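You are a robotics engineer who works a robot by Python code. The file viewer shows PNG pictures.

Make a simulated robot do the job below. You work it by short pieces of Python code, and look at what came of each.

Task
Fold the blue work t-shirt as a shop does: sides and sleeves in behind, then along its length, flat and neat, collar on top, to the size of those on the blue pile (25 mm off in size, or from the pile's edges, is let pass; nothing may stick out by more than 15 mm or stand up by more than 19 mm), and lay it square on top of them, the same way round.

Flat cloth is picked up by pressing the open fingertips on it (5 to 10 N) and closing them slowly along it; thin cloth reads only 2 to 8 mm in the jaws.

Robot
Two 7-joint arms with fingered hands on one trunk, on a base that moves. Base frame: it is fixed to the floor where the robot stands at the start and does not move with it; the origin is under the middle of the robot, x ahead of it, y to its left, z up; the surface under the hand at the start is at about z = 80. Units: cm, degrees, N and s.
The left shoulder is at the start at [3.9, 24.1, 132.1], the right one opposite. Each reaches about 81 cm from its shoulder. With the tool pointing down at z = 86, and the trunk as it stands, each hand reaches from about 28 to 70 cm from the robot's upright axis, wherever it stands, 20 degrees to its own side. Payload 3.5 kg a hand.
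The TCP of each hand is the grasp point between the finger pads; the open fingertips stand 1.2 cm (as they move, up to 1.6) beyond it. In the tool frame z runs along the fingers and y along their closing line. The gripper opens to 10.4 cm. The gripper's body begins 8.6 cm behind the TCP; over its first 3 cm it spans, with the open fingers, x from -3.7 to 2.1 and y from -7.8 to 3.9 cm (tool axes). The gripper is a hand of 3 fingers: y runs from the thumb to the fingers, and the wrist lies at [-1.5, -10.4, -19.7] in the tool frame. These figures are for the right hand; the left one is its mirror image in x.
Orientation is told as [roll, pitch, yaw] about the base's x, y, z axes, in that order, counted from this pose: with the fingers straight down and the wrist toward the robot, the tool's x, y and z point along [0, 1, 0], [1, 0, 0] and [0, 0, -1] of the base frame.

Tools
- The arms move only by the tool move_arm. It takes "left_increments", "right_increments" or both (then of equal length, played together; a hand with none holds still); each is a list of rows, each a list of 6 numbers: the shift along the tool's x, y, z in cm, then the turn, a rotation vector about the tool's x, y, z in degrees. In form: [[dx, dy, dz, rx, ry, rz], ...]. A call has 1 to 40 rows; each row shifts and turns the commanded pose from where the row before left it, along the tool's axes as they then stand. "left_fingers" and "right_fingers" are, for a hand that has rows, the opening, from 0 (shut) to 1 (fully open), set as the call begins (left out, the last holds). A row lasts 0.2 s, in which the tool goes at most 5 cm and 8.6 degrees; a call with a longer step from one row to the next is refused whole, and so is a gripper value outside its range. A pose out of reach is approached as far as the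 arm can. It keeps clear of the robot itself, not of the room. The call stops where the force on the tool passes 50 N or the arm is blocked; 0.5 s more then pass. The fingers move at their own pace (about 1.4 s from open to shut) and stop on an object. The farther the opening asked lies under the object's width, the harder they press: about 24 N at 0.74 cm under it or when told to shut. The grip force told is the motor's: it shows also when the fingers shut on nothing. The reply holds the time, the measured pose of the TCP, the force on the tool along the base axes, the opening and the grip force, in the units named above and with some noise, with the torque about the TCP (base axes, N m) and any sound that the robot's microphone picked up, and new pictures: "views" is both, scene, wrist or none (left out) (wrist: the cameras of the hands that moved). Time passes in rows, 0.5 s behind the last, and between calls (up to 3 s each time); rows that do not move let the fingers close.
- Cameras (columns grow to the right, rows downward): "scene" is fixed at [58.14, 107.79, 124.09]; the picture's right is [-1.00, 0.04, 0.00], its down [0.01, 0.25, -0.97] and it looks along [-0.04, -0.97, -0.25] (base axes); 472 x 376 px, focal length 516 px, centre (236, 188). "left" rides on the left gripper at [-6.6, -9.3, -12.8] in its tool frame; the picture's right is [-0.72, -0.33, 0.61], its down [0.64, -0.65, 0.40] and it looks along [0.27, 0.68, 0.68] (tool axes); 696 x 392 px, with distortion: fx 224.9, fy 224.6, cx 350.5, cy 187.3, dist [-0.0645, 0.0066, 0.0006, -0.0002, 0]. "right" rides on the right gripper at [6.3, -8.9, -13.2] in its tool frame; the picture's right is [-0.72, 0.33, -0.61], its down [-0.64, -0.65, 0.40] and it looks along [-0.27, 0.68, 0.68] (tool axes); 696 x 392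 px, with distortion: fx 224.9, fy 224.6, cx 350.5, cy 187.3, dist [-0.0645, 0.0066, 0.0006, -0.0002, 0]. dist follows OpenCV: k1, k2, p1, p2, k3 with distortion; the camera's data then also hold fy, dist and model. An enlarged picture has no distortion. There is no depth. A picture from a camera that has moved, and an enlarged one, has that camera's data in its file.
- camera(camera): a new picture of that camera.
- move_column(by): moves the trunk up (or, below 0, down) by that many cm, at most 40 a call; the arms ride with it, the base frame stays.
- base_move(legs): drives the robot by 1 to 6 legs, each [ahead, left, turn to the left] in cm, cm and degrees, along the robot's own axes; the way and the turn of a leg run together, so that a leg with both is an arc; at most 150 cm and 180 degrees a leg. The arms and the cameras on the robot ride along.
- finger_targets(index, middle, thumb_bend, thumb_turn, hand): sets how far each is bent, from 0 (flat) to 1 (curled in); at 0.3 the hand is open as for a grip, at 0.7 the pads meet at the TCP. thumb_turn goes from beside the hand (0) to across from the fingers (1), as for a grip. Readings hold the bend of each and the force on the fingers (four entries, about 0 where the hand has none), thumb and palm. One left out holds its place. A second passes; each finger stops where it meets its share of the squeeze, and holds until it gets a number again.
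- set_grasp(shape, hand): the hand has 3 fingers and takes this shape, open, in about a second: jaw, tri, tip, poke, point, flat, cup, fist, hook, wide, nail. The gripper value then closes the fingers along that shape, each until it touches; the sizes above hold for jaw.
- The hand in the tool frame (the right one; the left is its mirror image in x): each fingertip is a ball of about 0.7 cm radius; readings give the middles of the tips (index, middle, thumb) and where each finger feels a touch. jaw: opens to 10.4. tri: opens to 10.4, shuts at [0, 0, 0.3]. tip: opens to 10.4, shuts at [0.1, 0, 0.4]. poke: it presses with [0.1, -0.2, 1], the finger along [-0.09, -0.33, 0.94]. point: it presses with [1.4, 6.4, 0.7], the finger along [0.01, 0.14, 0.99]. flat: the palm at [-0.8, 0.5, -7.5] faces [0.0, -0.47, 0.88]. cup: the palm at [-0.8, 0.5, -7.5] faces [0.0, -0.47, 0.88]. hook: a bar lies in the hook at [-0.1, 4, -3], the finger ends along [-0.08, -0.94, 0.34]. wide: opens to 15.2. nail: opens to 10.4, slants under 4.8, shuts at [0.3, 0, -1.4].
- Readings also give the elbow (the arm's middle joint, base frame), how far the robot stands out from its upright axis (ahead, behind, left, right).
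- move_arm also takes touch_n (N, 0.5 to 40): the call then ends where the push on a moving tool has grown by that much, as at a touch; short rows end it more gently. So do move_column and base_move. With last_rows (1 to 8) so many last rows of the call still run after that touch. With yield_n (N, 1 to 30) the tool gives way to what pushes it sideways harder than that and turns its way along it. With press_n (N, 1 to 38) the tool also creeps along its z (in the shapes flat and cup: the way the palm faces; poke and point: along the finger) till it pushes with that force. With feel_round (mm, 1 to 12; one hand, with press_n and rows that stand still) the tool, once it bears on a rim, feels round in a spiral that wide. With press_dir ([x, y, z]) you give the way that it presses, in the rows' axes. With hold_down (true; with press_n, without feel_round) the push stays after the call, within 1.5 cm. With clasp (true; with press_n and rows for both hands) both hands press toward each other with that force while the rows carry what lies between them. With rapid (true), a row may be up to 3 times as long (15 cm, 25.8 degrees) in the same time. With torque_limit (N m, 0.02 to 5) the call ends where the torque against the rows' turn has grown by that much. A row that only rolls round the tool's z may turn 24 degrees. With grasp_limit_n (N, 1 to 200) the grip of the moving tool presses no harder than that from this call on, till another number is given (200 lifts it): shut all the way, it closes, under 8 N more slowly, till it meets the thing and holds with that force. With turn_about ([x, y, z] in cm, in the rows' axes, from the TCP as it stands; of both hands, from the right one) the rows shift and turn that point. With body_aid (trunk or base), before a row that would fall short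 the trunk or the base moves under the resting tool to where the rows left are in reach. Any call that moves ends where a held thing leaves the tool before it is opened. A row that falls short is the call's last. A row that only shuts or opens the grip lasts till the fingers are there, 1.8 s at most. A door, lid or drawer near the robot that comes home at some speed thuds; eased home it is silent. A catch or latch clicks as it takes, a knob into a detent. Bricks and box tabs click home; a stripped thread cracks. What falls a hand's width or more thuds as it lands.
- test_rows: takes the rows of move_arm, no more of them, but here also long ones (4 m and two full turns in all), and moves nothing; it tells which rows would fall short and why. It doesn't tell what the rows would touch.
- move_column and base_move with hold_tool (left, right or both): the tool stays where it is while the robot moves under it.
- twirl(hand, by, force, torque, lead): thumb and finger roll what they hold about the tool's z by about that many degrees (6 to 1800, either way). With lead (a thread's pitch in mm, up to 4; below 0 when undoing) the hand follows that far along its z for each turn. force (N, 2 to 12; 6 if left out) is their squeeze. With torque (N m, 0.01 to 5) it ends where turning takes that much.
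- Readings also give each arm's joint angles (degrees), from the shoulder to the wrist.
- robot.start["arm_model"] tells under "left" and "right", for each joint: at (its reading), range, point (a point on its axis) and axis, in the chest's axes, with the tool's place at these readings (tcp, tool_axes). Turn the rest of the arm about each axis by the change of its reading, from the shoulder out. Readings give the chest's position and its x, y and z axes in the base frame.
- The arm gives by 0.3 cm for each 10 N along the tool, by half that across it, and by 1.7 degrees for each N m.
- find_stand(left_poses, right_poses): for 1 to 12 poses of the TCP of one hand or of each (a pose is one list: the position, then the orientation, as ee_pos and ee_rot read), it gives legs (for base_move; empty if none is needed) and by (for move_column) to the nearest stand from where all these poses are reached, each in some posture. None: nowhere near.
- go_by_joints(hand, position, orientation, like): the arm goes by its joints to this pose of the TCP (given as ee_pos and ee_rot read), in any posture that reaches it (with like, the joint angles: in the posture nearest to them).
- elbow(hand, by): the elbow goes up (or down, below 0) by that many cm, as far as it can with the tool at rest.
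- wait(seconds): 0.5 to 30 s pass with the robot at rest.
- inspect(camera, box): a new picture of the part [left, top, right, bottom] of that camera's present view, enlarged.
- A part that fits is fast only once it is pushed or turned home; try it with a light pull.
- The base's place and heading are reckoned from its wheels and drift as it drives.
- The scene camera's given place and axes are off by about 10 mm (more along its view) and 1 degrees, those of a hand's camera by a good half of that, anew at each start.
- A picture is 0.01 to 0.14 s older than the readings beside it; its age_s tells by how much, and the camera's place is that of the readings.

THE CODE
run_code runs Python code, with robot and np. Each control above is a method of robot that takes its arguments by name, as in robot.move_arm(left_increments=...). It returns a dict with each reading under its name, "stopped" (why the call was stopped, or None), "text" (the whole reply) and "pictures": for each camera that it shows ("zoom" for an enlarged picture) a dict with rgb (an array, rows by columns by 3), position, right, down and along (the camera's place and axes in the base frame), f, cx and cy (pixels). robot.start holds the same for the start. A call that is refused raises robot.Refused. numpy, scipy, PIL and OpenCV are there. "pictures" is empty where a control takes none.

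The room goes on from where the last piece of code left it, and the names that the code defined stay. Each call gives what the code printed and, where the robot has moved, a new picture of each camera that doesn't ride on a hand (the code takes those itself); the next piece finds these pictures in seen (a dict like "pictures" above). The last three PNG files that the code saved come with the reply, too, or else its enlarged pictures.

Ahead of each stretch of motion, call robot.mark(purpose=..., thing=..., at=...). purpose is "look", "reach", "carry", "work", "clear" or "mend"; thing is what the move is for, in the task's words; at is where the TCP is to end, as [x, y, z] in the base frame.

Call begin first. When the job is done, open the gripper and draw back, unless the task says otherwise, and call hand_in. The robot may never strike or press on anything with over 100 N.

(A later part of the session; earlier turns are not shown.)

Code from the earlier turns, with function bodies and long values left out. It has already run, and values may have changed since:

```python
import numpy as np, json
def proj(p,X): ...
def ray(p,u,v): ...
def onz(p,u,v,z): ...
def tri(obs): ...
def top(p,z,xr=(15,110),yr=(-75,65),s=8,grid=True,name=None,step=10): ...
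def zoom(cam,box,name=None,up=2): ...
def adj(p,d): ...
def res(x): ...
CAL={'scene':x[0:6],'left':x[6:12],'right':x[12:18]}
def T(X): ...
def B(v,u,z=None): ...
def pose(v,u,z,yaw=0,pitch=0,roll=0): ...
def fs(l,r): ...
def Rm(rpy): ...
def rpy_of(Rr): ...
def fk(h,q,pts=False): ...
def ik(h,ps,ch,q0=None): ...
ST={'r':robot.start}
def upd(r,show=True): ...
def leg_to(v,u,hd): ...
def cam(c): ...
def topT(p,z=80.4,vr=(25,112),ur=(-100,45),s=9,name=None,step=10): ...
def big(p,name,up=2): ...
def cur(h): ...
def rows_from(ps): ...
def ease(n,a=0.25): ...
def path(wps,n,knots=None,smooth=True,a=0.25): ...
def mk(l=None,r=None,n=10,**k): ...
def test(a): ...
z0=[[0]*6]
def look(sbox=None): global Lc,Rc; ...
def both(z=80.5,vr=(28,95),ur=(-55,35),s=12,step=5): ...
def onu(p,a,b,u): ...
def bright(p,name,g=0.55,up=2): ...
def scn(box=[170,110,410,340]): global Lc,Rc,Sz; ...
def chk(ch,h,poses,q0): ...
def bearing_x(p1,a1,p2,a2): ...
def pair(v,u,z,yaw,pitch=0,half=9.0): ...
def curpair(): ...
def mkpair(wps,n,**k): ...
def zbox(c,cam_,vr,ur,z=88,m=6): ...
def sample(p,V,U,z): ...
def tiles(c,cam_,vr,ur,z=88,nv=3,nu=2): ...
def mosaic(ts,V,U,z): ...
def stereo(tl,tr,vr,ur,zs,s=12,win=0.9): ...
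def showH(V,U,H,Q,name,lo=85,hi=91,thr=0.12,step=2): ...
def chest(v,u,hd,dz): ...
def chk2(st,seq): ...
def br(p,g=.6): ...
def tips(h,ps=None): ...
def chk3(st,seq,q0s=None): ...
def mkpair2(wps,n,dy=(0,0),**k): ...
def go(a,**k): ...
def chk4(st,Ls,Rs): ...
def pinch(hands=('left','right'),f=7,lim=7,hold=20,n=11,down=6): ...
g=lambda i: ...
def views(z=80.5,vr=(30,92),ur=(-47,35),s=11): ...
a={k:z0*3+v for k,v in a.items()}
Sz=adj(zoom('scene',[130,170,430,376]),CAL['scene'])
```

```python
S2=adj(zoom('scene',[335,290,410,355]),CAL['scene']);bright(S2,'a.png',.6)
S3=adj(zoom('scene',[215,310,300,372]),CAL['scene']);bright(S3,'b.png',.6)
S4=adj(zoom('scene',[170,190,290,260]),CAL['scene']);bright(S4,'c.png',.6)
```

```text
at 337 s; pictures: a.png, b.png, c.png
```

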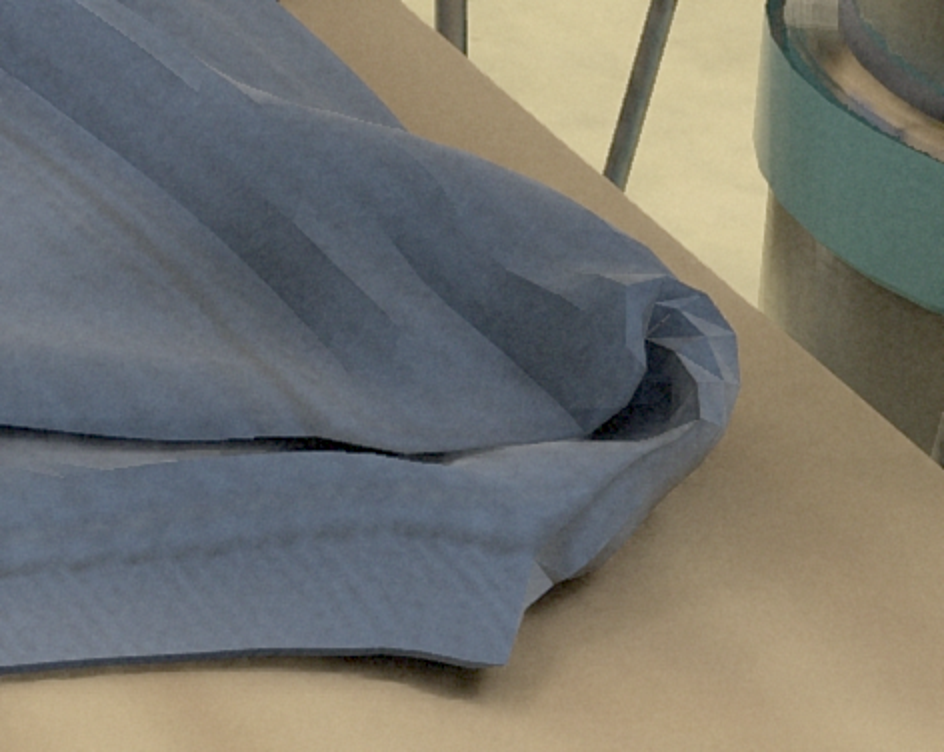

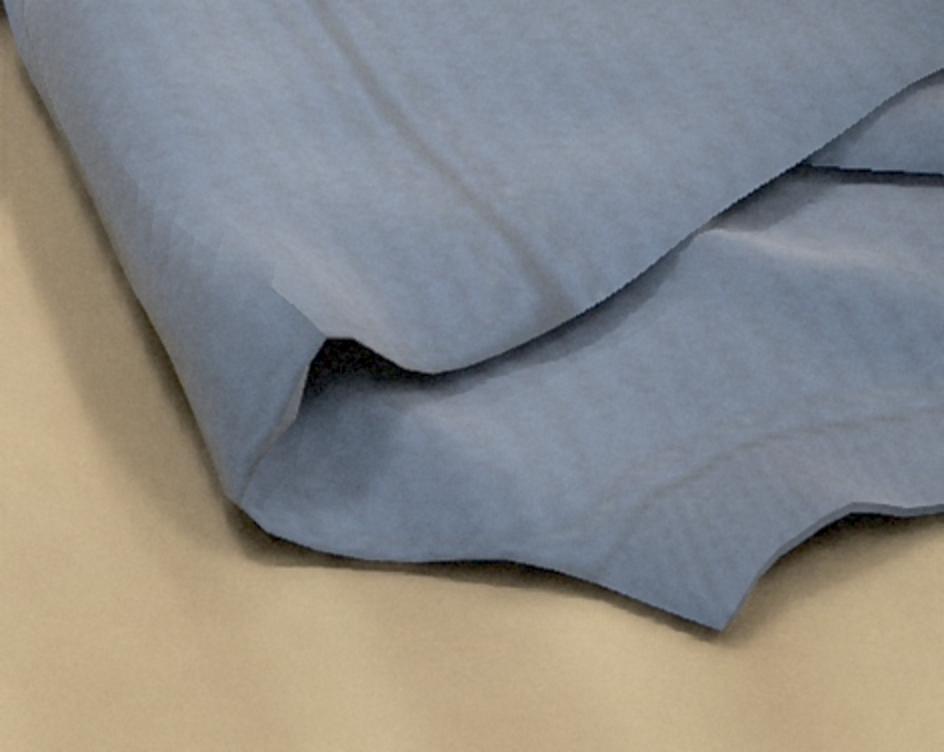

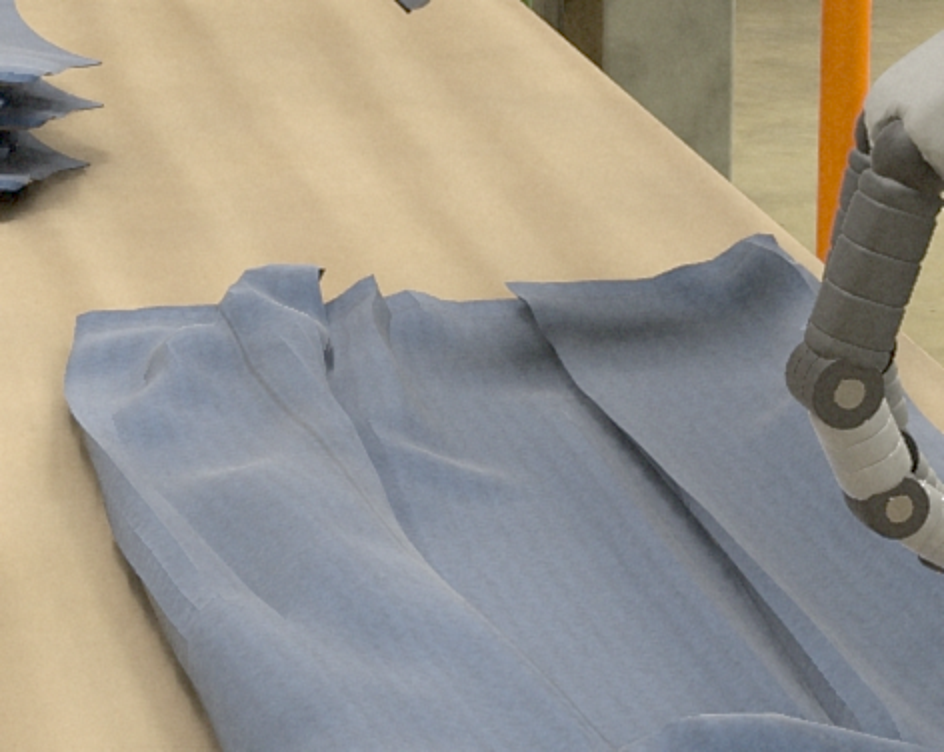

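```python
robot.mark(purpose='work',thing='blue work t-shirt: press the side folds flat at the corners',at=pose(62,23.8,81.3)[:3])
def seq(L=None,R=None):
    a={}
    if L: a['left_increments']=rows_from([cur('left')]+L)
    if R: a['right_increments']=rows_from([cur('right')]+R)
    return a
r=go(mk([pose(60,22.5,88),pose(62,23.8,84)],[pose(58.5,-37,88),pose(60,-37.7,84)],8))
zb=81.25
L=[pose(62,23.8,z) for z in (82.6,81.6,zb,zb,zb,zb,zb,82.6)]+[pose(62,22.5,84.2),pose(62,20.3,84.2),pose(62,19.3,82.6)]+[pose(62,19.3,z) for z in (81.6,zb,zb,82.6,85)]
R=[pose(60,-37.7,z) for z in (82.6,81.6,81.35)]+[pose(v,-37.7,81.35) for v in (60.7,61.4,62.1,62.2)]+[pose(62.2,-37.7,82.6),pose(62.4,-36,84.2),pose(62.4,-33.5,84.2),pose(62.4,-32,82.6)]+[pose(62.4,-32,z) for z in (81.6,zb,zb,82.6,85)]
r=go(seq(L,R))
S3=adj(zoom('scene',[215,310,300,372]),CAL['scene']);bright(S3,'b.png',.6)
Sz=adj(zoom('scene',[130,170,430,376]),CAL['scene']);bright(Sz,'c.png',.7)
```

```text
t 338.9 stopped None base [10.16, -2.67, 14.7] [ 9.3 -5. ] chest z 124.15
left [61.96 23.85 84.04] rpy [ 0.1 -0.3 -0.3] F [0.3, -0.3, 0.3] w 3.37 gf 0.0 ff [0.1, 0.1, 0.1, 0.0, 0.1, 0.1] q [20.6, 21.6, -10.7, 98.5, 16.8, -72.0, 12.3]
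right [ 59.97 -37.67  83.94] rpy [ 0.   0.3 -0.1] F [-0.6, 0.4, -0.6] w 2.85 gf 0.1 ff [0.0, 0.1, 0.0, 0.1, 0.0, 0.0] q [38.4, 60.5, -55.1, 102.4, 33.8, -51.4, 49.7]
t 342.6 stopped None base [10.16, -2.67, 14.7] [ 9.3 -5. ] chest z 124.05
left [62.04 19.28 85.04] rpy [0.3 0.1 0.2] F [0.6, 0.0, -0.4] w 3.18 gf 0.1 ff [0.0, 0.1, 0.0, 0.1, 0.1, 0.1] q [22.5, 16.8, -14.5, 100.8, 10.6, -76.8, 16.5]
right [ 62.41 -32.05  85.  ] rpy [-0.1 -0.1 -0.1] F [-0.4, 0.8, -0.9] w 2.92 gf 0.1 ff [0.0, 0.1, 0.0, 0.0, 0.1, 0.0] q [43.3, 51.3, -56.4, 101.4, 30.0, -59.9, 51.7]
at 343 s; pictures: scene, b.png, c.png
```

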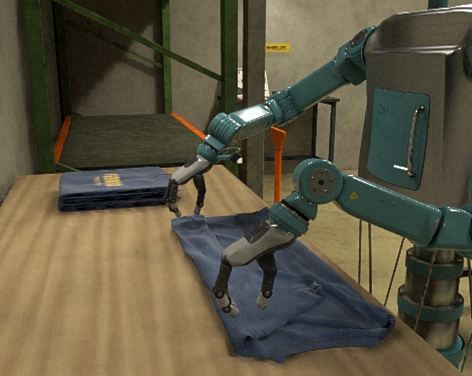

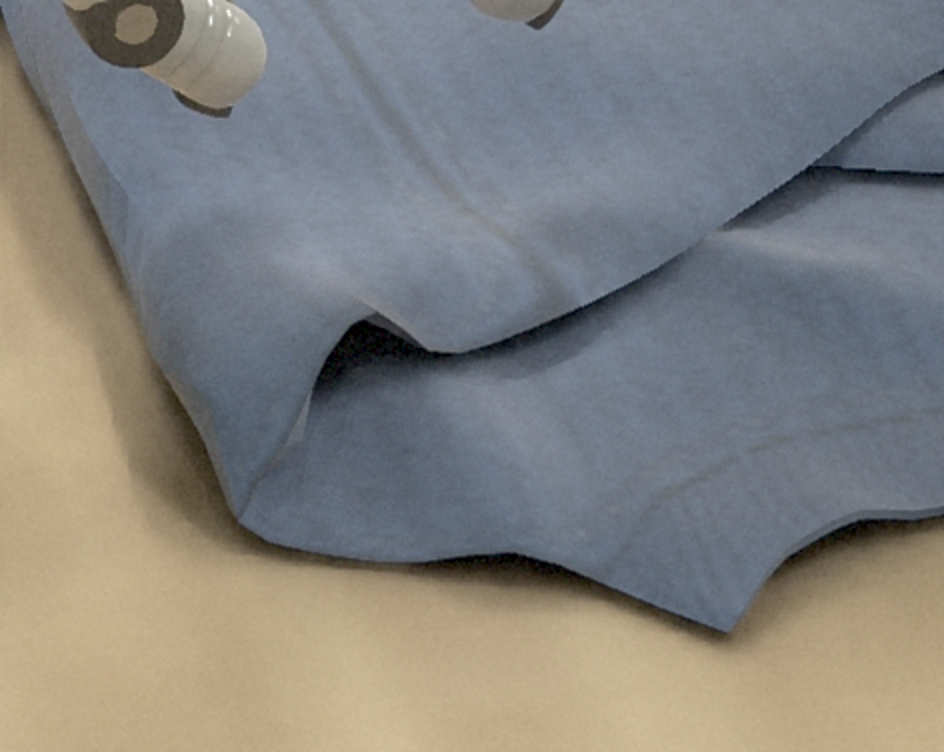

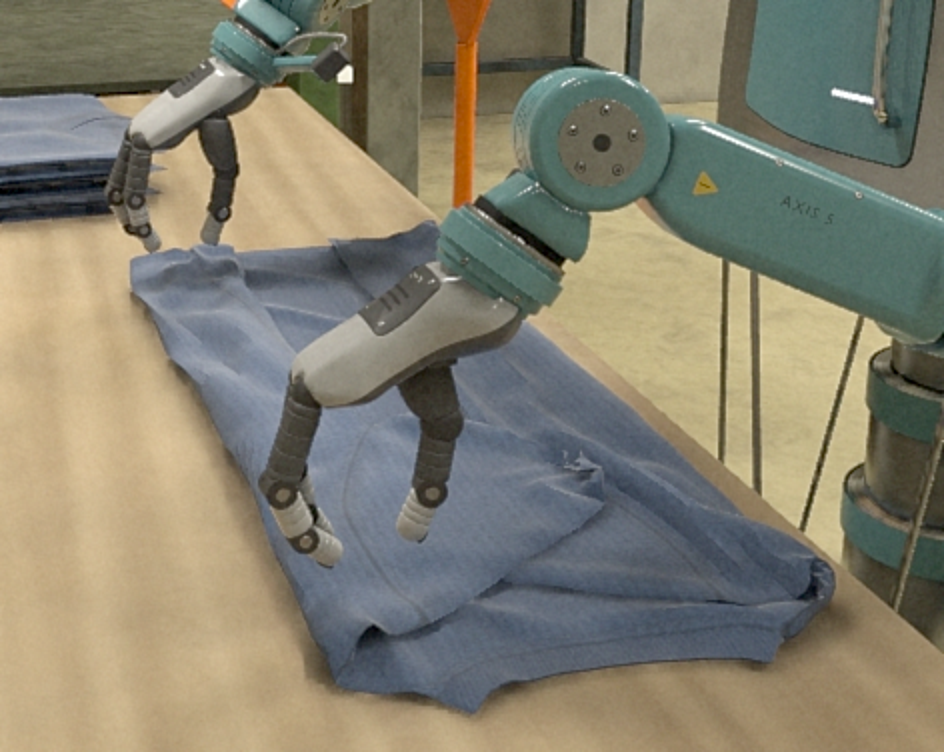

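```python
print(T(onu(S3,370/2,315/2,22.5)) if False else onu(S3,370/2,315/2,22.5))
def tp(h,which,v,u,z,yaw=0,pitch=0):
    t=np.array(ST['r'][h+'_fingertips']); o=t[2] if which=='t' else t[:2].mean(0) if which=='f' else t.mean(0)
    p=pose(v,u,z,yaw,pitch); p[:3]=(np.array(p[:3])-Rm(p[3:])@o).tolist(); return p
zc=80.9
fl=lambda v,u,z,p=14:tp('left','f',v,u,z,0,p); tl=lambda v,u,z,p=-14:tp('left','t',v,u,z,0,p); tr=lambda v,u,z,p=-14:tp('right','t',v,u,z,0,p)
cr=cur('right')
Ls=[fl(63.3,21,84.5,6),fl(62.3,23,84,12),fl(62,23.2,82.4),fl(62,23.2,81.3),fl(62,23.2,zc),fl(62,23.2,zc),fl(62,23.2,82.3),fl(61.5,23.3,84.5,12)]
Ls+=path([Ls[-1],tl(48,24,86,-6),tl(40.6,24.4,84.3)],8,a=0.2)[1:]
Ls+=[tl(40.4,24.4,z) for z in (82.6,81.4,zc,zc,82.4)]+[tl(40.2,23,84),tl(40,21.3,84)]+[tl(39.9,20.6,z) for z in (82.4,81.3,zc,zc,82.4,84.5)]
Rs=path([cr,tr(48,-35.5,86,-7),tr(39.8,-37.8,84)],16,a=0.2)[1:]
Rs+=[tr(39.7,-37.8,z) for z in (82.6,81.4,zc,zc,82.4)]+[tr(39.6,-36,84),tr(39.5,-34,84)]+[tr(39.5,-33.3,z) for z in (82.4,81.3,zc,zc,82.4,84.5)]
print(len(Ls),len(Rs))
r=go(seq(Ls,Rs))
S2=adj(zoom('scene',[215,270,420,376]),CAL['scene']);bright(S2,'b.png',.6)
Sz=adj(zoom('scene',[130,170,430,376]),CAL['scene']);bright(Sz,'c.png',.7)
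```

```text
[61.41484617 22.5        82.07445437]
29 29
t 349.0 stopped None base [10.16, -2.67, 14.7] [ 9.3 -5. ] chest z 123.98
left [42.21 20.55 85.34] rpy [ -0.3 -14.    0.1] F [0.7, 0.5, -0.5] w 3.03 gf 0.0 ff [0.0, 0.0, 0.0, 0.0, 0.0, 0.0] q [-30.1, 17.0, -1.5, 140.1, 0.4, -52.8, 16.4]
right [ 41.71 -33.35  85.36] rpy [  0.2 -13.8   0.1] F [-0.3, -0.6, 0.3] w 3.03 gf 0.0 ff [0.0, 0.1, 0.0, 0.0, 0.1, 0.0] q [6.1, 78.6, -61.5, 140.3, -25.8, -61.3, 98.1]
at 349 s; pictures: scene, b.png, c.png
```

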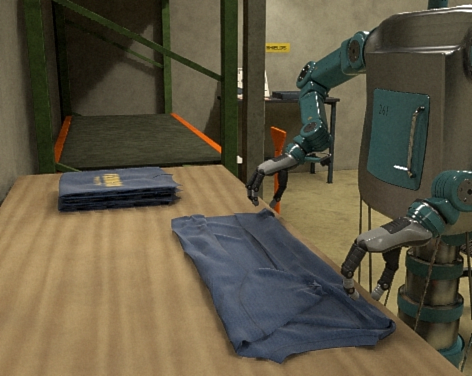

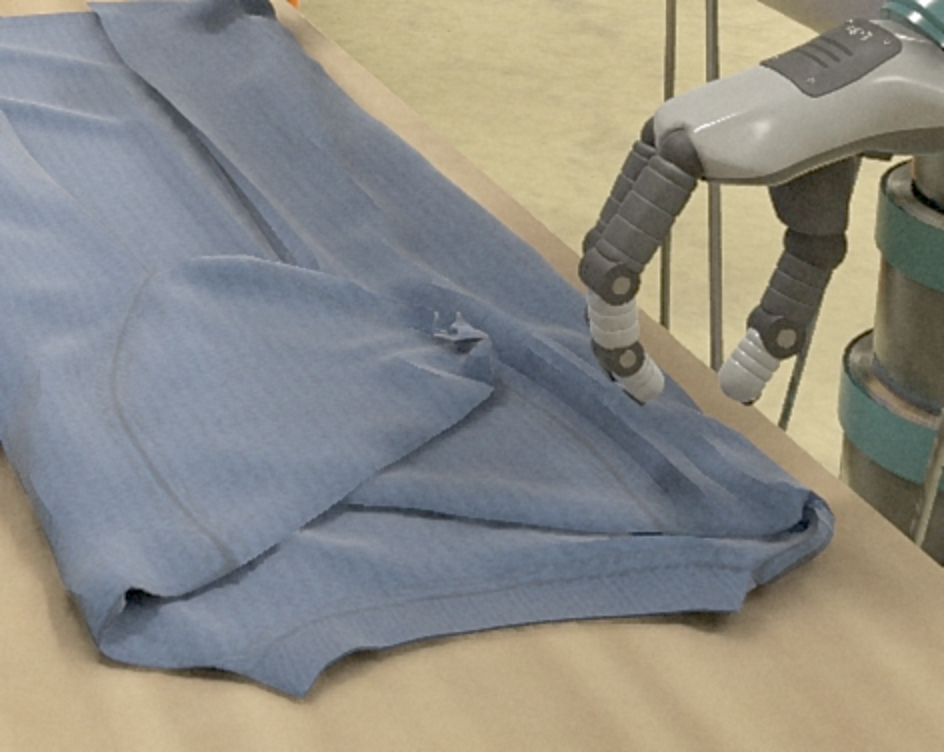

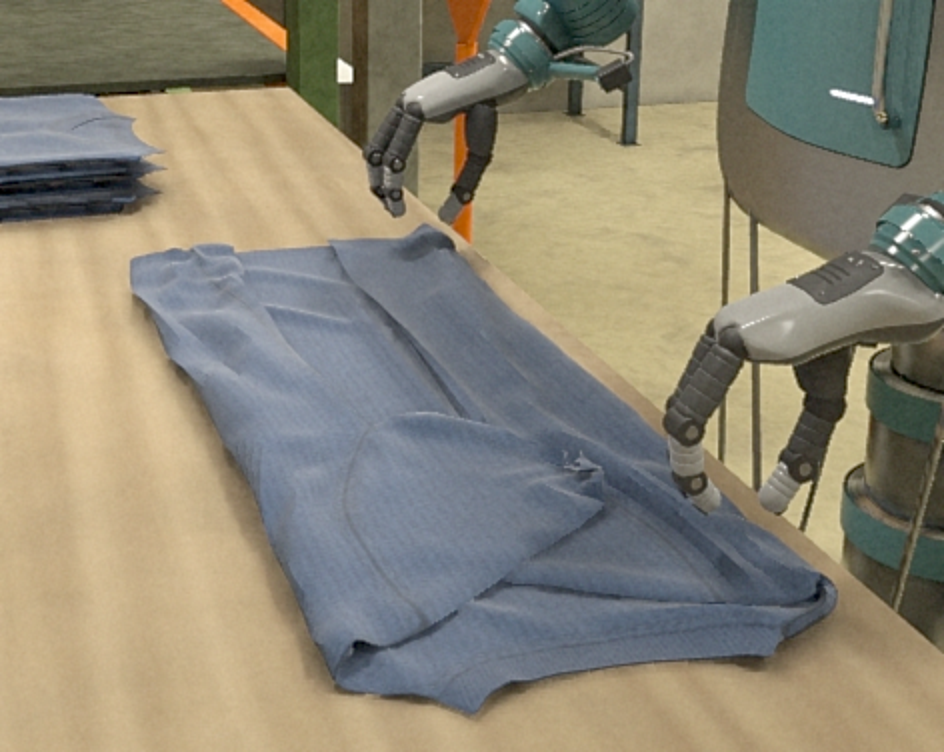

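```python
robot.mark(purpose='work',thing='blue work t-shirt: crease both side folds',at=pose(62,-3,81.3)[:3])
def taps(f,pts,zc=80.9,zu=83.6):
    out=[]
    for i,(v,u) in enumerate(pts):
        if i:
            v0,u0=pts[i-1]; out+=[f(v0+(v-v0)*.25,u0+(u-u0)*.25,zu),f(v0+(v-v0)*.85,u0+(u-u0)*.85,zu)]
        out+=[f(v,u,zc+1.2),f(v,u,zc),f(v,u,zc),f(v,u,zc+1.3)]
    return out
fr=lambda v,u,z,p=14:tp('right','f',v,u,z,0,p)
tl2=lambda v,u,z:tl(v,u,z,-10); tr2=lambda v,u,z:tr(v,u,z,-10)
pl=[(39.7,15),(39.6,9),(39.6,3),(39.6,-3)]; pr=[(39.6,-9),(39.6,-15),(39.5,-21),(39.3,-27)]
Ls=path([cur('left'),tl2(*pl[0],84)],8)[1:]+taps(tl2,pl); Rs=path([cur('right'),tr2(*pr[0],84)],8)[1:]+taps(tr2,pr)
a=seq(Ls,Rs); print(len(Ls)); test(a)
# other order: right works from the hem inward, left from the middle outward
pl2=pl[::-1]; pr2=pr[::-1]
Ls2=path([cur('left'),tl2(*pl2[0],84)],8)[1:]+taps(tl2,pl2); Rs2=path([cur('right'),tr2(*pr2[0],84)],8)[1:]+taps(tr2,pr2)
test(seq(Ls2,Rs2))
```

```text
30
left hand would fall short: row 25, 26 (row 25: the arm would meet the robot's body; short by 1.7 cm and 0.0 degrees; the last pose is in reach with the trunk moved by 5.0 cm; with body_aid the robot looks for a place from which the rows are in reach)
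right hand would fall short: row 6, 7, 8 (row 6: the arm would meet the robot's body; short by 0.3 cm and 0.0 degrees; another posture of the arm reaches the last pose; with body_aid the robot looks for a place from which the rows are in reach)
left fingertips at the last pose, as now bent (base frame): [[43.9, 6.9, 82.9], [43.4, 8.5, 82.9], [39.3, 6.4, 82.2]]
right fingertips at the last pose, as now bent (base frame): [[48.8, -15.5, 82.8], [49.2, -17.1, 82.8], [44.6, -17.1, 82.1]]
left hand would fall short: row 5, 6, 7, 8 (row 5: the arm would meet the robot's body; short by 0.6 cm and 0.0 degrees; another posture of the arm reaches the last pose; with body_aid the robot looks for a place from which the rows are in reach)
right hand would fall short: row 26 (row 26: the arm would meet the robot's body; short by 3.4 cm and 0.0 degrees; the last pose is in reach with the trunk moved by 5.0 cm; with body_aid the robot looks for a place from which the rows are in reach)
left fingertips at the last pose, as now bent (base frame): [[39.9, 24.4, 82.9], [39.4, 26.0, 82.9], [35.2, 23.9, 82.2]]
right fingertips at the last pose, as now bent (base frame): [[44.9, 2.1, 82.8], [45.3, 0.5, 82.8], [40.6, 0.5, 82.1]]
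at 349 s; pictures: scene
```

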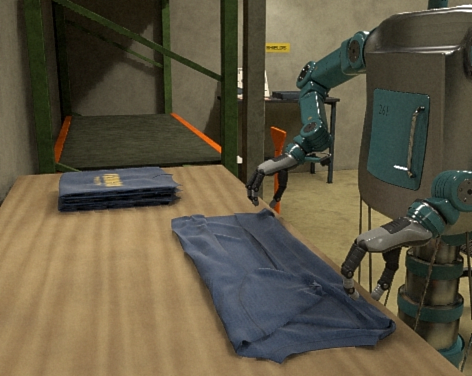

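```python
r=upd(robot.move_column(by=9,hold_tool='both'))
Ls=path([cur('left'),tl2(*pl2[0],84)],8)[1:]+taps(tl2,pl2); Rs=path([cur('right'),tr2(*pr2[0],84)],8)[1:]+taps(tr2,pr2)
r=go(seq(Ls,Rs))
if r:
    fl2=lambda v,u,z:fl(v,u,z,10); fr2=lambda v,u,z:fr(v,u,z,10)
    ql=[(64.3,14.5),(64.3,9),(64.2,3),(64.3,-3)]; qr=[(64.3,-9),(64.3,-15),(64.3,-21),(64.3,-27)]
    Ls=path([cur('left'),tl2(42,15,85.5),fl2(62,14.6,86),fl2(*ql[0],84.2)],10,a=.2)[1:]+taps(fl2,ql,zu=84.2); Rs=path([cur('right'),tr2(42,-9,85.5),fr2(62,-9,86),fr2(*qr[0],84.2)],10,a=.2)[1:]+taps(fr2,qr,zu=84.2)
    Ls+=[fl2(64,-3,85),fl2(63,-3,88),fl2(62,-3,90)]; Rs+=[fr2(64,-27,85),fr2(63,-27,88),fr2(62,-27,90)]
    r=go(seq(Ls,Rs))
Sz=adj(zoom('scene',[130,170,430,376]),CAL['scene']);bright(Sz,'c.png',.7)
Lc=cam('left');Rc=cam('right');views(80.8,(30,75),(-47,35),13)
```

```text
t 350.8 stopped None base [10.16, -2.67, 14.7] [ 9.3 -5. ] chest z 133.01
left [42.19 20.59 85.34] rpy [ -0.3 -13.9   0.1] F [0.6, 0.3, -0.1] w 3.03 gf 0.2 ff [0.1, 0.0, 0.0, 0.0, 0.0, 0.0] q [-28.7, 14.1, -4.2, 119.6, -2.4, -36.6, 16.1]
right [ 41.7  -33.32  85.33] rpy [  0.2 -13.7   0.1] F [-0.4, -1.0, 0.9] w 3.03 gf 0.2 ff [0.0, 0.0, 0.1, 0.0, 0.0, 0.0] q [4.7, 65.5, -65.3, 119.9, -33.1, -53.0, 101.3]
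t 357.3 stopped None base [10.15, -2.67, 14.7] [ 9.2 -5. ] chest z 133.06
left [42.05 15.01 82.88] rpy [ -0.1 -10.1   0. ] F [0.7, 0.3, -0.8] w 3.03 gf 0.0 ff [0.1, 0.0, 0.0, 0.0, 0.0, 0.0] q [-14.7, 31.2, -33.7, 115.1, -23.7, -49.7, 56.4]
right [41.81 -9.06 82.76] rpy [ -0.1 -10.2   0.1] F [-0.3, -0.4, 0.1] w 3.03 gf 0.0 ff [0.0, 0.1, 0.0, 0.1, 0.0, 0.1] q [12.5, 21.1, -73.2, 104.8, -31.3, -76.6, 80.9]
t 365.6 stopped None base [10.16, -2.67, 14.7] [ 9.3 -5. ] chest z 133.05
left [59.91 -3.42 90.83] rpy [ 0.1 10.1 -0.1] F [-0.1, -0.4, 0.4] w 3.15 gf 0.0 ff [0.0, 0.0, 0.1, 0.1, 0.0, 0.0] q [45.7, 3.6, -58.8, 73.4, 16.0, -79.0, 53.4]
right [ 59.78 -26.74  90.83] rpy [ 0.1 10.   0. ] F [-0.7, 1.8, -0.3] w 3.03 gf 0.1 ff [0.0, 0.0, 0.0, 0.0, 0.0, 0.0] q [36.5, 35.7, -47.2, 92.6, 29.9, -72.1, 41.9]
at 366 s; pictures: scene, c.png, a.png, b.png
```

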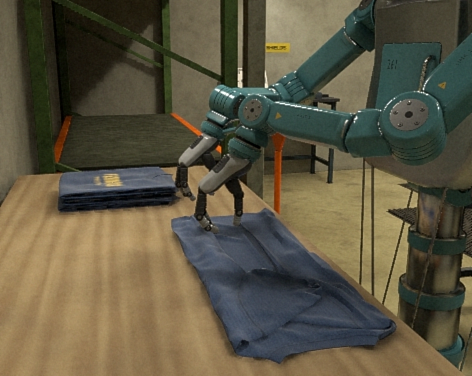

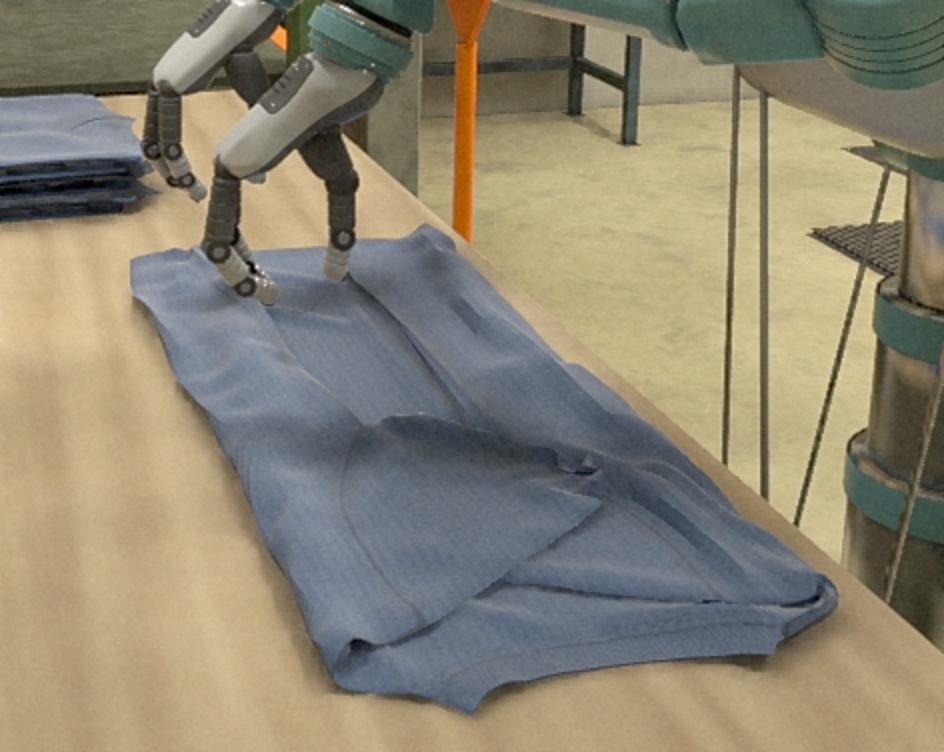

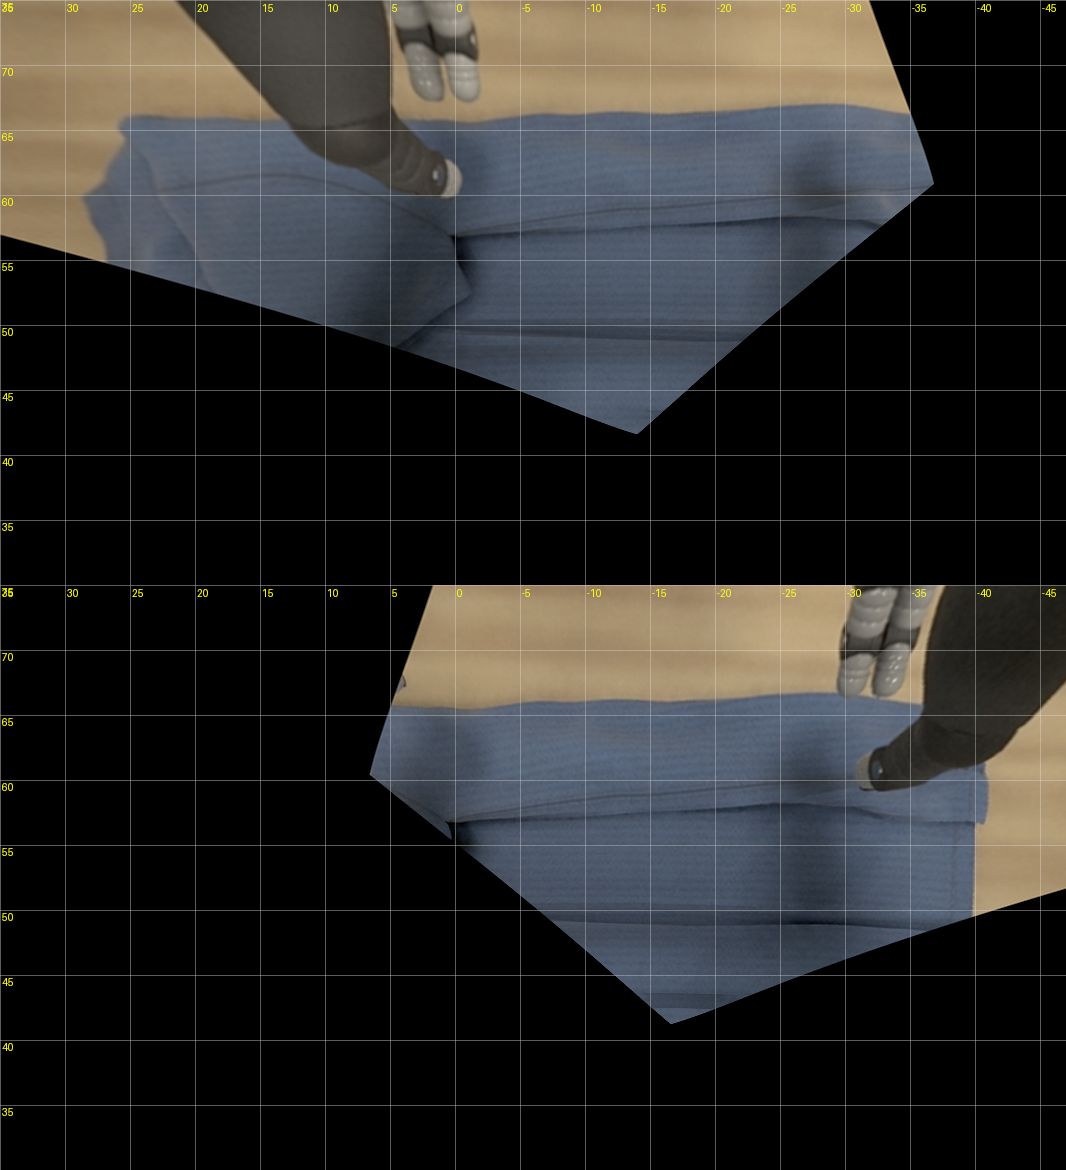

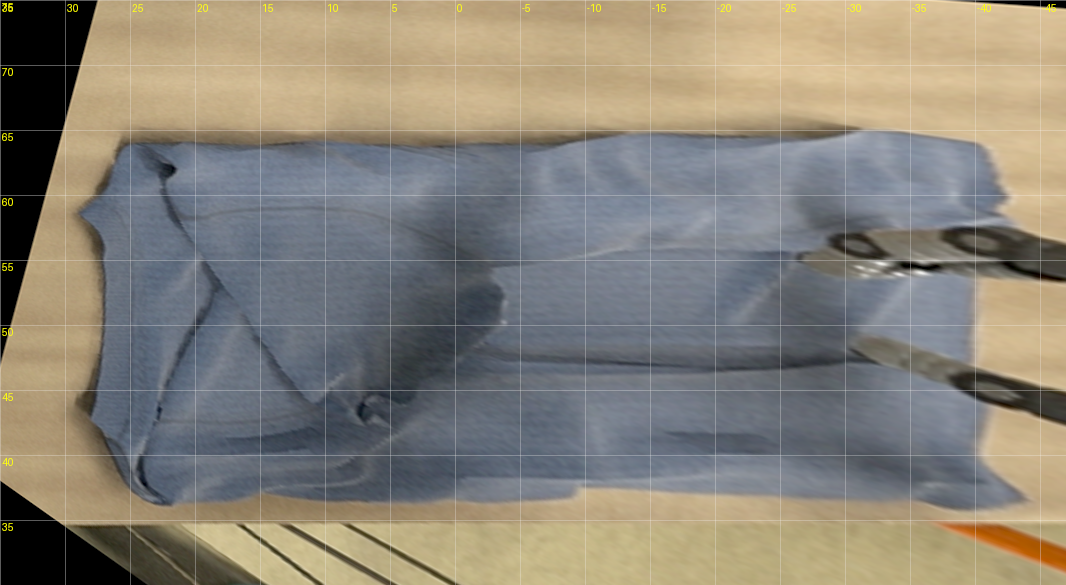

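```python
def chk5(st,seq,yl=0):
    ch=chest(*st)
    for i,h in enumerate(['left','right']):
        P=[pair(*w)[i] for w in seq]
        if i==0:
            for p in P: p[5]+=yl
        o,q=chk(ch,h,P,[45,5,-70,80,0,-80,70] if i==0 else [70,40,-90,80,30,-20,60]); print('  ',st,h,[(e,a,b) for e,a,b,c in o])
for st in [(18,-64,55,1),(18,-64,65,1),(18,-64,65,8),(18,-62,75,5)]:
    chk5(st,[(52,-37.6,81.3,90,0,10.6),(52,-28,91,90,-10,10.6),(52,-18,101,90,-20,10.6),(52,-9,108,90,-25,10.6)],-10)
print()
for st in [(18,-34,65,1),(18,-38,65,1),(18,-34,65,-4),(18,-34,75,1)]:
    chk5(st,[(52,-3,108,90,-25,10.6),(52,8,99,90,-15,10.6),(52,17,88,90,-5,10.6),(52,20.5,83,90,5,10.6)],-10)
print()
for st in [(18,12,65,1),(18,8,65,1),(18,12,75,1),(18,15,65,5)]:
    chk5(st,[(52,43,81.5,90,0,11),(52,45,80.7,90,35,11),(52,43,90,90,10,11),(52,40,100,90,-20,11)],0)
```

```text
(18, -64, 55, 1) left [(0.0, 75, -91), (0.0, 91, -100), (0.0, 98, -102), (0.0, 95, -96)]
   (18, -64, 55, 1) right [(0.0, 79, -14), (0.0, 81, -15), (0.0, 73, -12), (0.0, 51, -17)]
   (18, -64, 65, 1) left [(0.0, 67, -85), (0.0, 82, -94), (0.0, 88, -95), (0.0, 83, -89)]
   (18, -64, 65, 1) right [(0.0, 89, -18), (0.0, 92, -20), (0.0, 87, -20), (0.0, 70, -14)]
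   (18, -64, 65, 8) left [(0.0, 39, -68), (0.0, 65, -81), (0.0, 75, -85), (0.0, 72, -80)]
   (18, -64, 65, 8) right [(0.0, 69, -9), (0.0, 76, -13), (0.0, 74, -12), (0.0, 57, -5)]
   (18, -62, 75, 5) left [(0.5, 47, -72), (0.0, 65, -83), (0.0, 73, -85), (0.0, 68, -79)]
   (18, -62, 75, 5) right [(0.0, 88, -15), (0.0, 96, -19), (0.0, 96, -21), (0.0, 84, -20)]

   (18, -34, 65, 1) left [(0.0, 103, -113), (0.0, 89, -93), (0.0, 54, -67), (1.3, 11, -44)]
   (18, -34, 65, 1) right [(0.0, 124, -22), (0.0, 93, -22), (0.0, 32, -26), (5.4, 11, -29)]
   (18, -38, 65, 1) left [(0.0, 102, -113), (0.0, 85, -91), (0.0, 41, -60), (3.4, 11, -41)]
   (18, -38, 65, 1) right [(0.0, 117, -24), (0.0, 83, -20), (2.0, 11, -23), (8.3, 11, -24)]
   (18, -34, 65, -4) left [(0.1, 107, -113), (0.0, 96, -96), (0.0, 67, -75), (0.0, 37, -62)]
   (18, -34, 65, -4) right [(0.0, 129, -26), (0.0, 100, -30), (0.0, 53, -28), (2.7, 11, -33)]
   (18, -34, 75, 1) left [(0.0, 97, -113), (0.0, 79, -90), (0.0, 28, -55), (4.4, 15, -42)]
   (18, -34, 75, 1) right [(0.0, 131, -21), (0.0, 103, -22), (0.0, 57, -1), (2.1, 11, -25)]

   (18, 12, 65, 1) left [(0.0, 61, -86), (0.0, 43, -77), (0.0, 80, -101), (0.0, 88, -113)]
   (18, 12, 65, 1) right [(0.0, 81, -16), (0.0, 35, -58), (0.0, 92, -47), (0.0, 118, -21)]
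   (18, 8, 65, 1) left [(0.0, 57, -82), (0.0, 27, -70), (0.0, 76, -97), (0.0, 89, -113)]
   (18, 8, 65, 1) right [(0.0, 72, -13), (1.4, 11, -54), (9.2, 3, -54), (18.0, 3, -65)]
   (18, 12, 75, 1) left [(0.0, 49, -80), (1.3, 30, -64), (0.0, 69, -88), (2.3, 86, -113)]
   (18, 12, 75, 1) right [(0.0, 89, -18), (0.0, 57, -58), (0.0, 102, -41), (0.0, 125, -21)]
   (18, 15, 65, 5) left [(0.0, 48, -79), (0.0, 30, -67), (0.0, 73, -95), (0.0, 82, -113)]
   (18, 15, 65, 5) right [(0.0, 75, -12), (0.0, 30, -55), (0.0, 90, -44), (0.0, 115, -18)]
at 366 s; pictures: none, as the robot has not moved
```

```python
for st in [(18,-28,60,1),(18,-30,60,-2),(18,-28,55,1),(18,-28,68,1)]:
  for yl,pt in ((-10,-40),(-25,-35)):
    print(yl,pt); chk5(st,[(52,-8,107.5,90,pt,10.6),(52,0,105,90,pt,10.6),(52,8,99,90,-20,10.6),(52,17,88,90,-8,10.6),(52,20.5,83,90,-3,10.6)],yl)
```

```text
-10 -40
   (18, -28, 60, 1) left [(0.0, 94, -113), (0.0, 97, -105), (0.0, 97, -96), (0.0, 73, -75), (0.0, 53, -63)]
   (18, -28, 60, 1) right [(0.0, 129, -23), (0.0, 118, -24), (0.0, 101, -21), (0.0, 55, -1), (1.5, 11, 20)]
-25 -35
   (18, -28, 60, 1) left [(0.0, 109, -113), (0.0, 111, -104), (0.0, 106, -92), (0.0, 79, -70), (0.0, 60, -58)]
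   (18, -28, 60, 1) right [(0.0, 131, -16), (0.0, 120, -21), (0.0, 101, -20), (0.0, 55, -1), (1.5, 11, 20)]
-10 -40
   (18, -30, 60, -2) left [(0.0, 99, -113), (0.0, 102, -105), (0.0, 100, -97), (0.0, 77, -78), (0.0, 59, -67)]
   (18, -30, 60, -2) right [(0.0, 132, -18), (0.0, 121, -23), (0.0, 102, -20), (0.0, 57, 0), (1.2, 11, 22)]
-25 -35
   (18, -30, 60, -2) left [(0.0, 114, -113), (0.0, 116, -103), (0.0, 109, -93), (0.0, 83, -73), (0.0, 65, -62)]
   (18, -30, 60, -2) right [(0.0, 133, -13), (0.0, 122, -20), (0.0, 102, -19), (0.0, 57, 0), (1.2, 11, 22)]
-10 -40
   (18, -28, 55, 1) left [(0.0, 95, -113), (0.0, 99, -105), (0.0, 101, -97), (0.0, 79, -77), (0.0, 62, -66)]
   (18, -28, 55, 1) right [(0.0, 126, -2), (0.0, 115, -8), (0.0, 96, -31), (0.0, 44, -30), (3.2, 11, -25)]
-25 -35
   (18, -28, 55, 1) left [(0.0, 111, -113), (0.0, 114, -104), (0.0, 110, -94), (0.0, 85, -72), (0.0, 68, -61)]
   (18, -28, 55, 1) right [(0.0, 128, -7), (0.0, 116, -13), (0.0, 96, -28), (0.0, 44, -28), (3.2, 11, -25)]
-10 -40
   (18, -28, 68, 1) left [(0.5, 93, -109), (0.0, 93, -101), (0.0, 90, -92), (0.0, 62, -70), (0.0, 36, -56)]
   (18, -28, 68, 1) right [(0.0, 132, -32), (0.0, 123, -30), (0.0, 108, -23), (0.0, 68, -8), (0.0, 34, 8)]
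-25 -35
   (18, -28, 68, 1) left [(0.0, 107, -113), (0.0, 107, -103), (0.0, 100, -90), (0.0, 70, -66), (0.0, 46, -51)]
   (18, -28, 68, 1) right [(0.0, 134, -20), (0.0, 125, -25), (0.0, 108, -23), (0.0, 68, -8), (0.0, 34, 8)]
at 366 s; pictures: none, as the robot has not moved
```

```python
robot.mark(purpose='reach',thing='blue work t-shirt: hem corners',at=pose(41.3,-37.6,81.4)[:3])
r=upd(robot.base_move(legs=[leg_to(17.5,-64,64)]))
r=go(mk([pose(41,-39.5,88,yaw=70)],[pose(62.7,-39.5,88,yaw=90)],10),left_fingers=0.35,right_fingers=0.35)
Sz=adj(zoom('scene',[130,130,430,376]),CAL['scene']);bright(Sz,'c.png',.7)
Lc=cam('left');Rc=cam('right');views(80.7,(30,72),(-50,30),13)
```

```text
t 369.4 stopped None base [31.99, -56.65, 77.5] [ 17.9 -62.5] chest z 133.05
left [ 39.27 -17.06  90.83] rpy [ 0.1 10.1 62.8] F [0.5, -0.4, 0.2] w 3.15 gf 0.0 ff [0.1, 0.0, 0.0, 0.0, 0.0, 0.0] q [45.7, 3.6, -58.8, 73.4, 16.0, -79.0, 53.4]
right [ 59.97 -27.8   90.83] rpy [ 0.1  9.9 63. ] F [-1.8, -0.3, 0.2] w 3.03 gf 0.0 ff [0.0, 0.0, 0.0, 0.0, 0.0, 0.0] q [36.4, 35.8, -47.2, 92.7, 29.9, -72.2, 41.9]
t 372.3 stopped None base [32.01, -56.67, 77.5] [ 17.9 -62.6] chest z 133.0
left [ 40.97 -39.49  87.99] rpy [-0.1  0.  69.8] F [0.6, 0.7, -0.4] w 3.55 gf 0.0 ff [0.1, 0.0, 0.0, 0.0, 0.1, 0.0] q [33.9, -7.0, -87.8, 87.9, -6.3, -98.0, 92.0]
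right [ 62.72 -39.5   88.03] rpy [ 0.   0.  90.1] F [-2.3, 0.4, -0.3] w 3.51 gf 0.0 ff [0.0, 0.0, 0.0, 0.0, 0.0, 0.1] q [18.1, 63.3, -48.2, 106.1, 43.2, -34.8, 18.3]
at 372 s; pictures: scene, c.png, a.png, b.png
```

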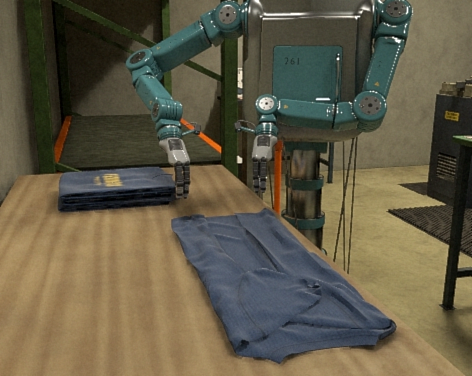

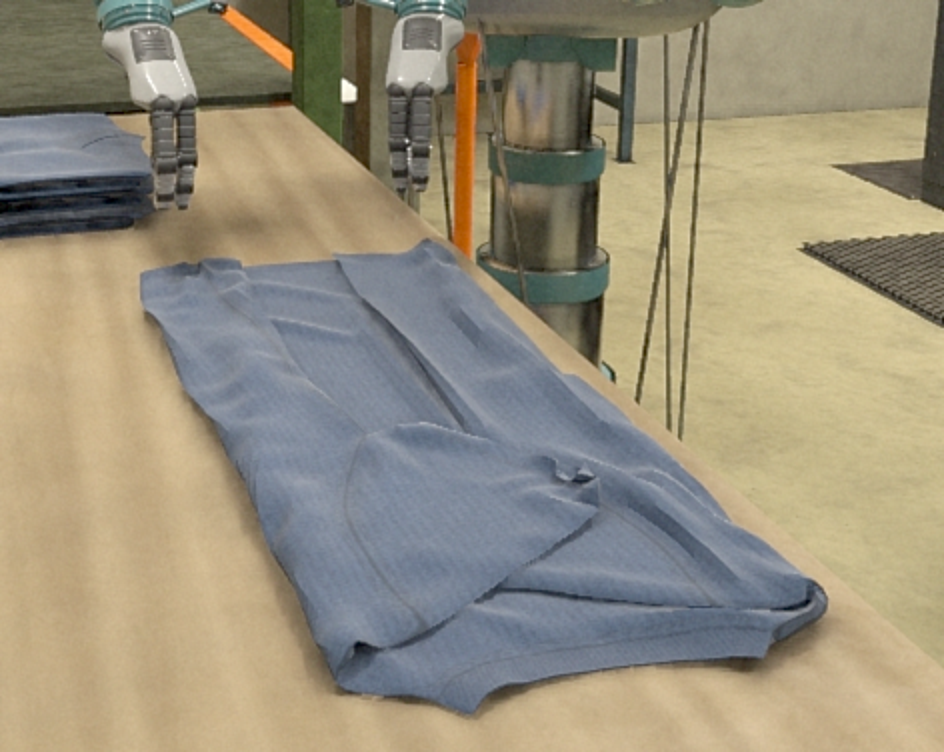

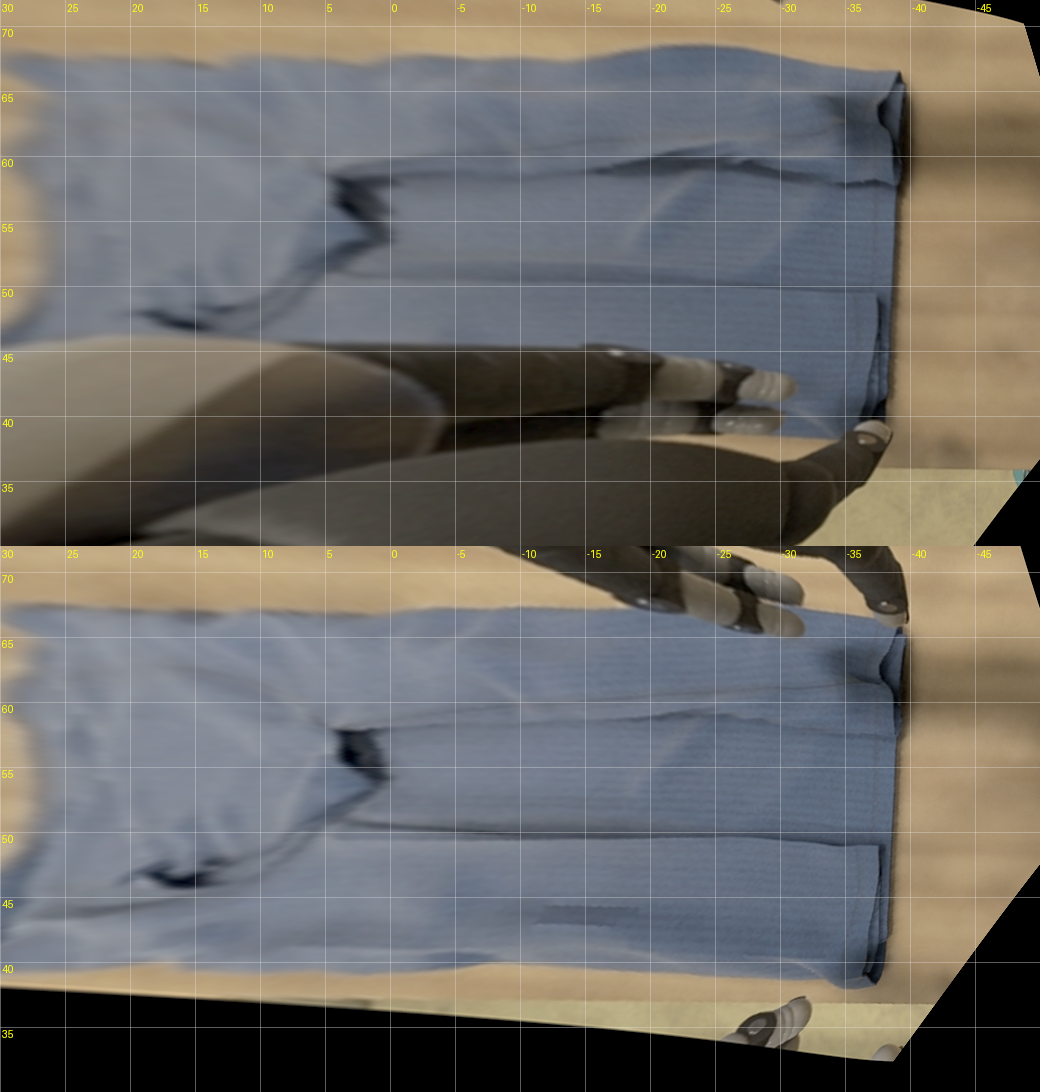

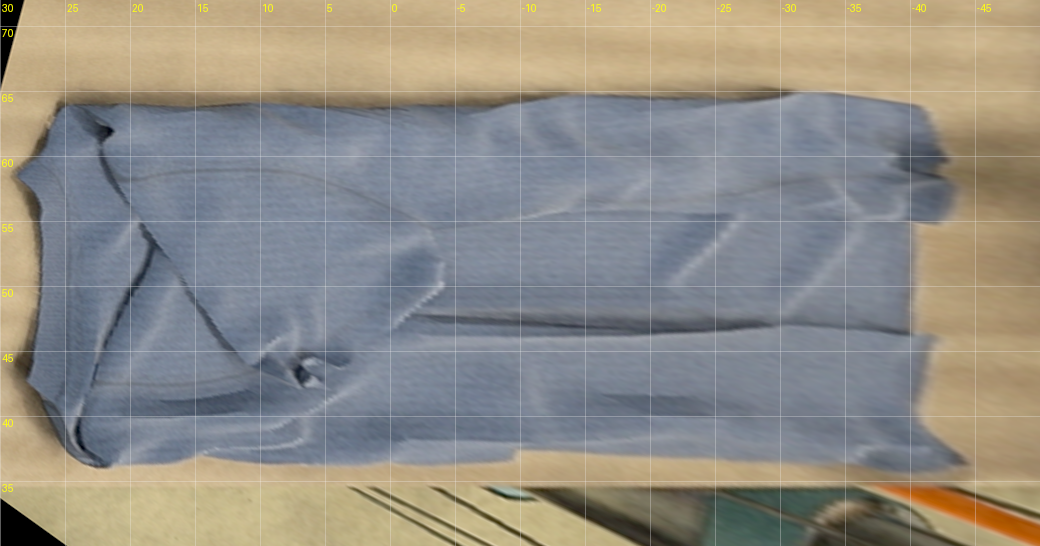

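```python
r=go(mk([pose(41.5,-36.3,85,yaw=76),pose(41.6,-35.8,82.7,yaw=77)],[pose(63.1,-37.5,85,yaw=90),pose(63.1,-37.0,82.7,yaw=90)],5))
if r: pinch(f=7,hold=14,n=9)
robot.mark(purpose='work',thing='blue work t-shirt: fold the hem up to the shoulders',at=pose(42,21,83)[:3])
r=go(mk([pose(41.7,-35.3,83,yaw=77,pitch=-2),pose(41.8,-29,89.5,yaw=75,pitch=-10)],[pose(63.2,-36.5,83,yaw=90,pitch=-2),pose(63.4,-30,89.7,yaw=90,pitch=-10)],7))
Sz=adj(zoom('scene',[130,130,430,376]),CAL['scene']);bright(Sz,'c.png',.7)
Lc=cam('left');Rc=cam('right');bright(Lc,'a.png',.6);bright(Rc,'b.png',.6)
```

```text
t 373.8 stopped None base [32.01, -56.67, 77.5] [ 17.9 -62.6] chest z 133.0
left [ 41.54 -35.77  82.64] rpy [ 0.2  0.2 76.9] F [0.8, 0.4, -0.3] w 3.55 gf 0.1 ff [0.1, 0.0, 0.0, 0.0, 0.1, 0.0] q [32.4, -9.5, -84.8, 71.4, -8.0, -88.2, 96.5]
right [ 63.07 -36.98  82.64] rpy [ 0.   0.  90.1] F [-1.9, 1.5, 0.2] w 3.51 gf 0.0 ff [0.0, 0.0, 0.1, 0.0, 0.0, 0.0] q [21.4, 53.6, -51.9, 91.7, 44.5, -30.6, 10.9]
pressed [(array([ 41.6 , -35.71,  81.5 ]), [0.1, -0.1, 6.3]), (array([ 63.05, -36.9 ,  81.47]), [0.4, -0.5, 5.1])]
t 379.7 stopped None base [32.01, -56.66, 77.5] [ 17.9 -62.6] chest z 133.0
left [ 41.65 -35.59  81.56] rpy [-0.1 -0.2 77. ] F [-1.0, 2.7, 7.8] w 0.0 gf 13.7 ff [0.1, 0.0, 0.1, 0.1, 0.0, 0.0] q [31.7, -10.2, -84.8, 68.3, -9.1, -85.7, 97.2]
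right [ 63.04 -36.85  81.55] rpy [-0.1 -0.3 90.1] F [0.3, -0.3, 7.3] w 0.0 gf 14.0 ff [0.0, 0.0, 0.0, 0.0, 0.1, 0.1] q [21.3, 52.2, -52.4, 89.1, 44.5, -28.8, 9.7]
t 381.6 stopped None base [32.01, -56.67, 77.5] [ 17.9 -62.6] chest z 133.02
left [ 41.69 -29.1   89.21] rpy [ 0.3 -9.5 75.1] F [0.4, 0.1, -0.7] w 0.0 gf 14.2 ff [0.0, 0.0, 0.1, 0.0, 0.0, 0.0] q [41.5, -3.6, -86.5, 82.4, -7.9, -93.8, 94.6]
right [ 63.45 -30.08  89.2 ] rpy [ 0.3 -9.6 89.7] F [0.9, -1.1, -0.3] w 0.0 gf 14.6 ff [0.0, 0.0, 0.0, 0.0, 0.0, 0.0] q [26.5, 51.7, -48.3, 93.7, 44.8, -30.4, 11.5]
at 382 s; pictures: scene, c.png, a.png, b.png
```

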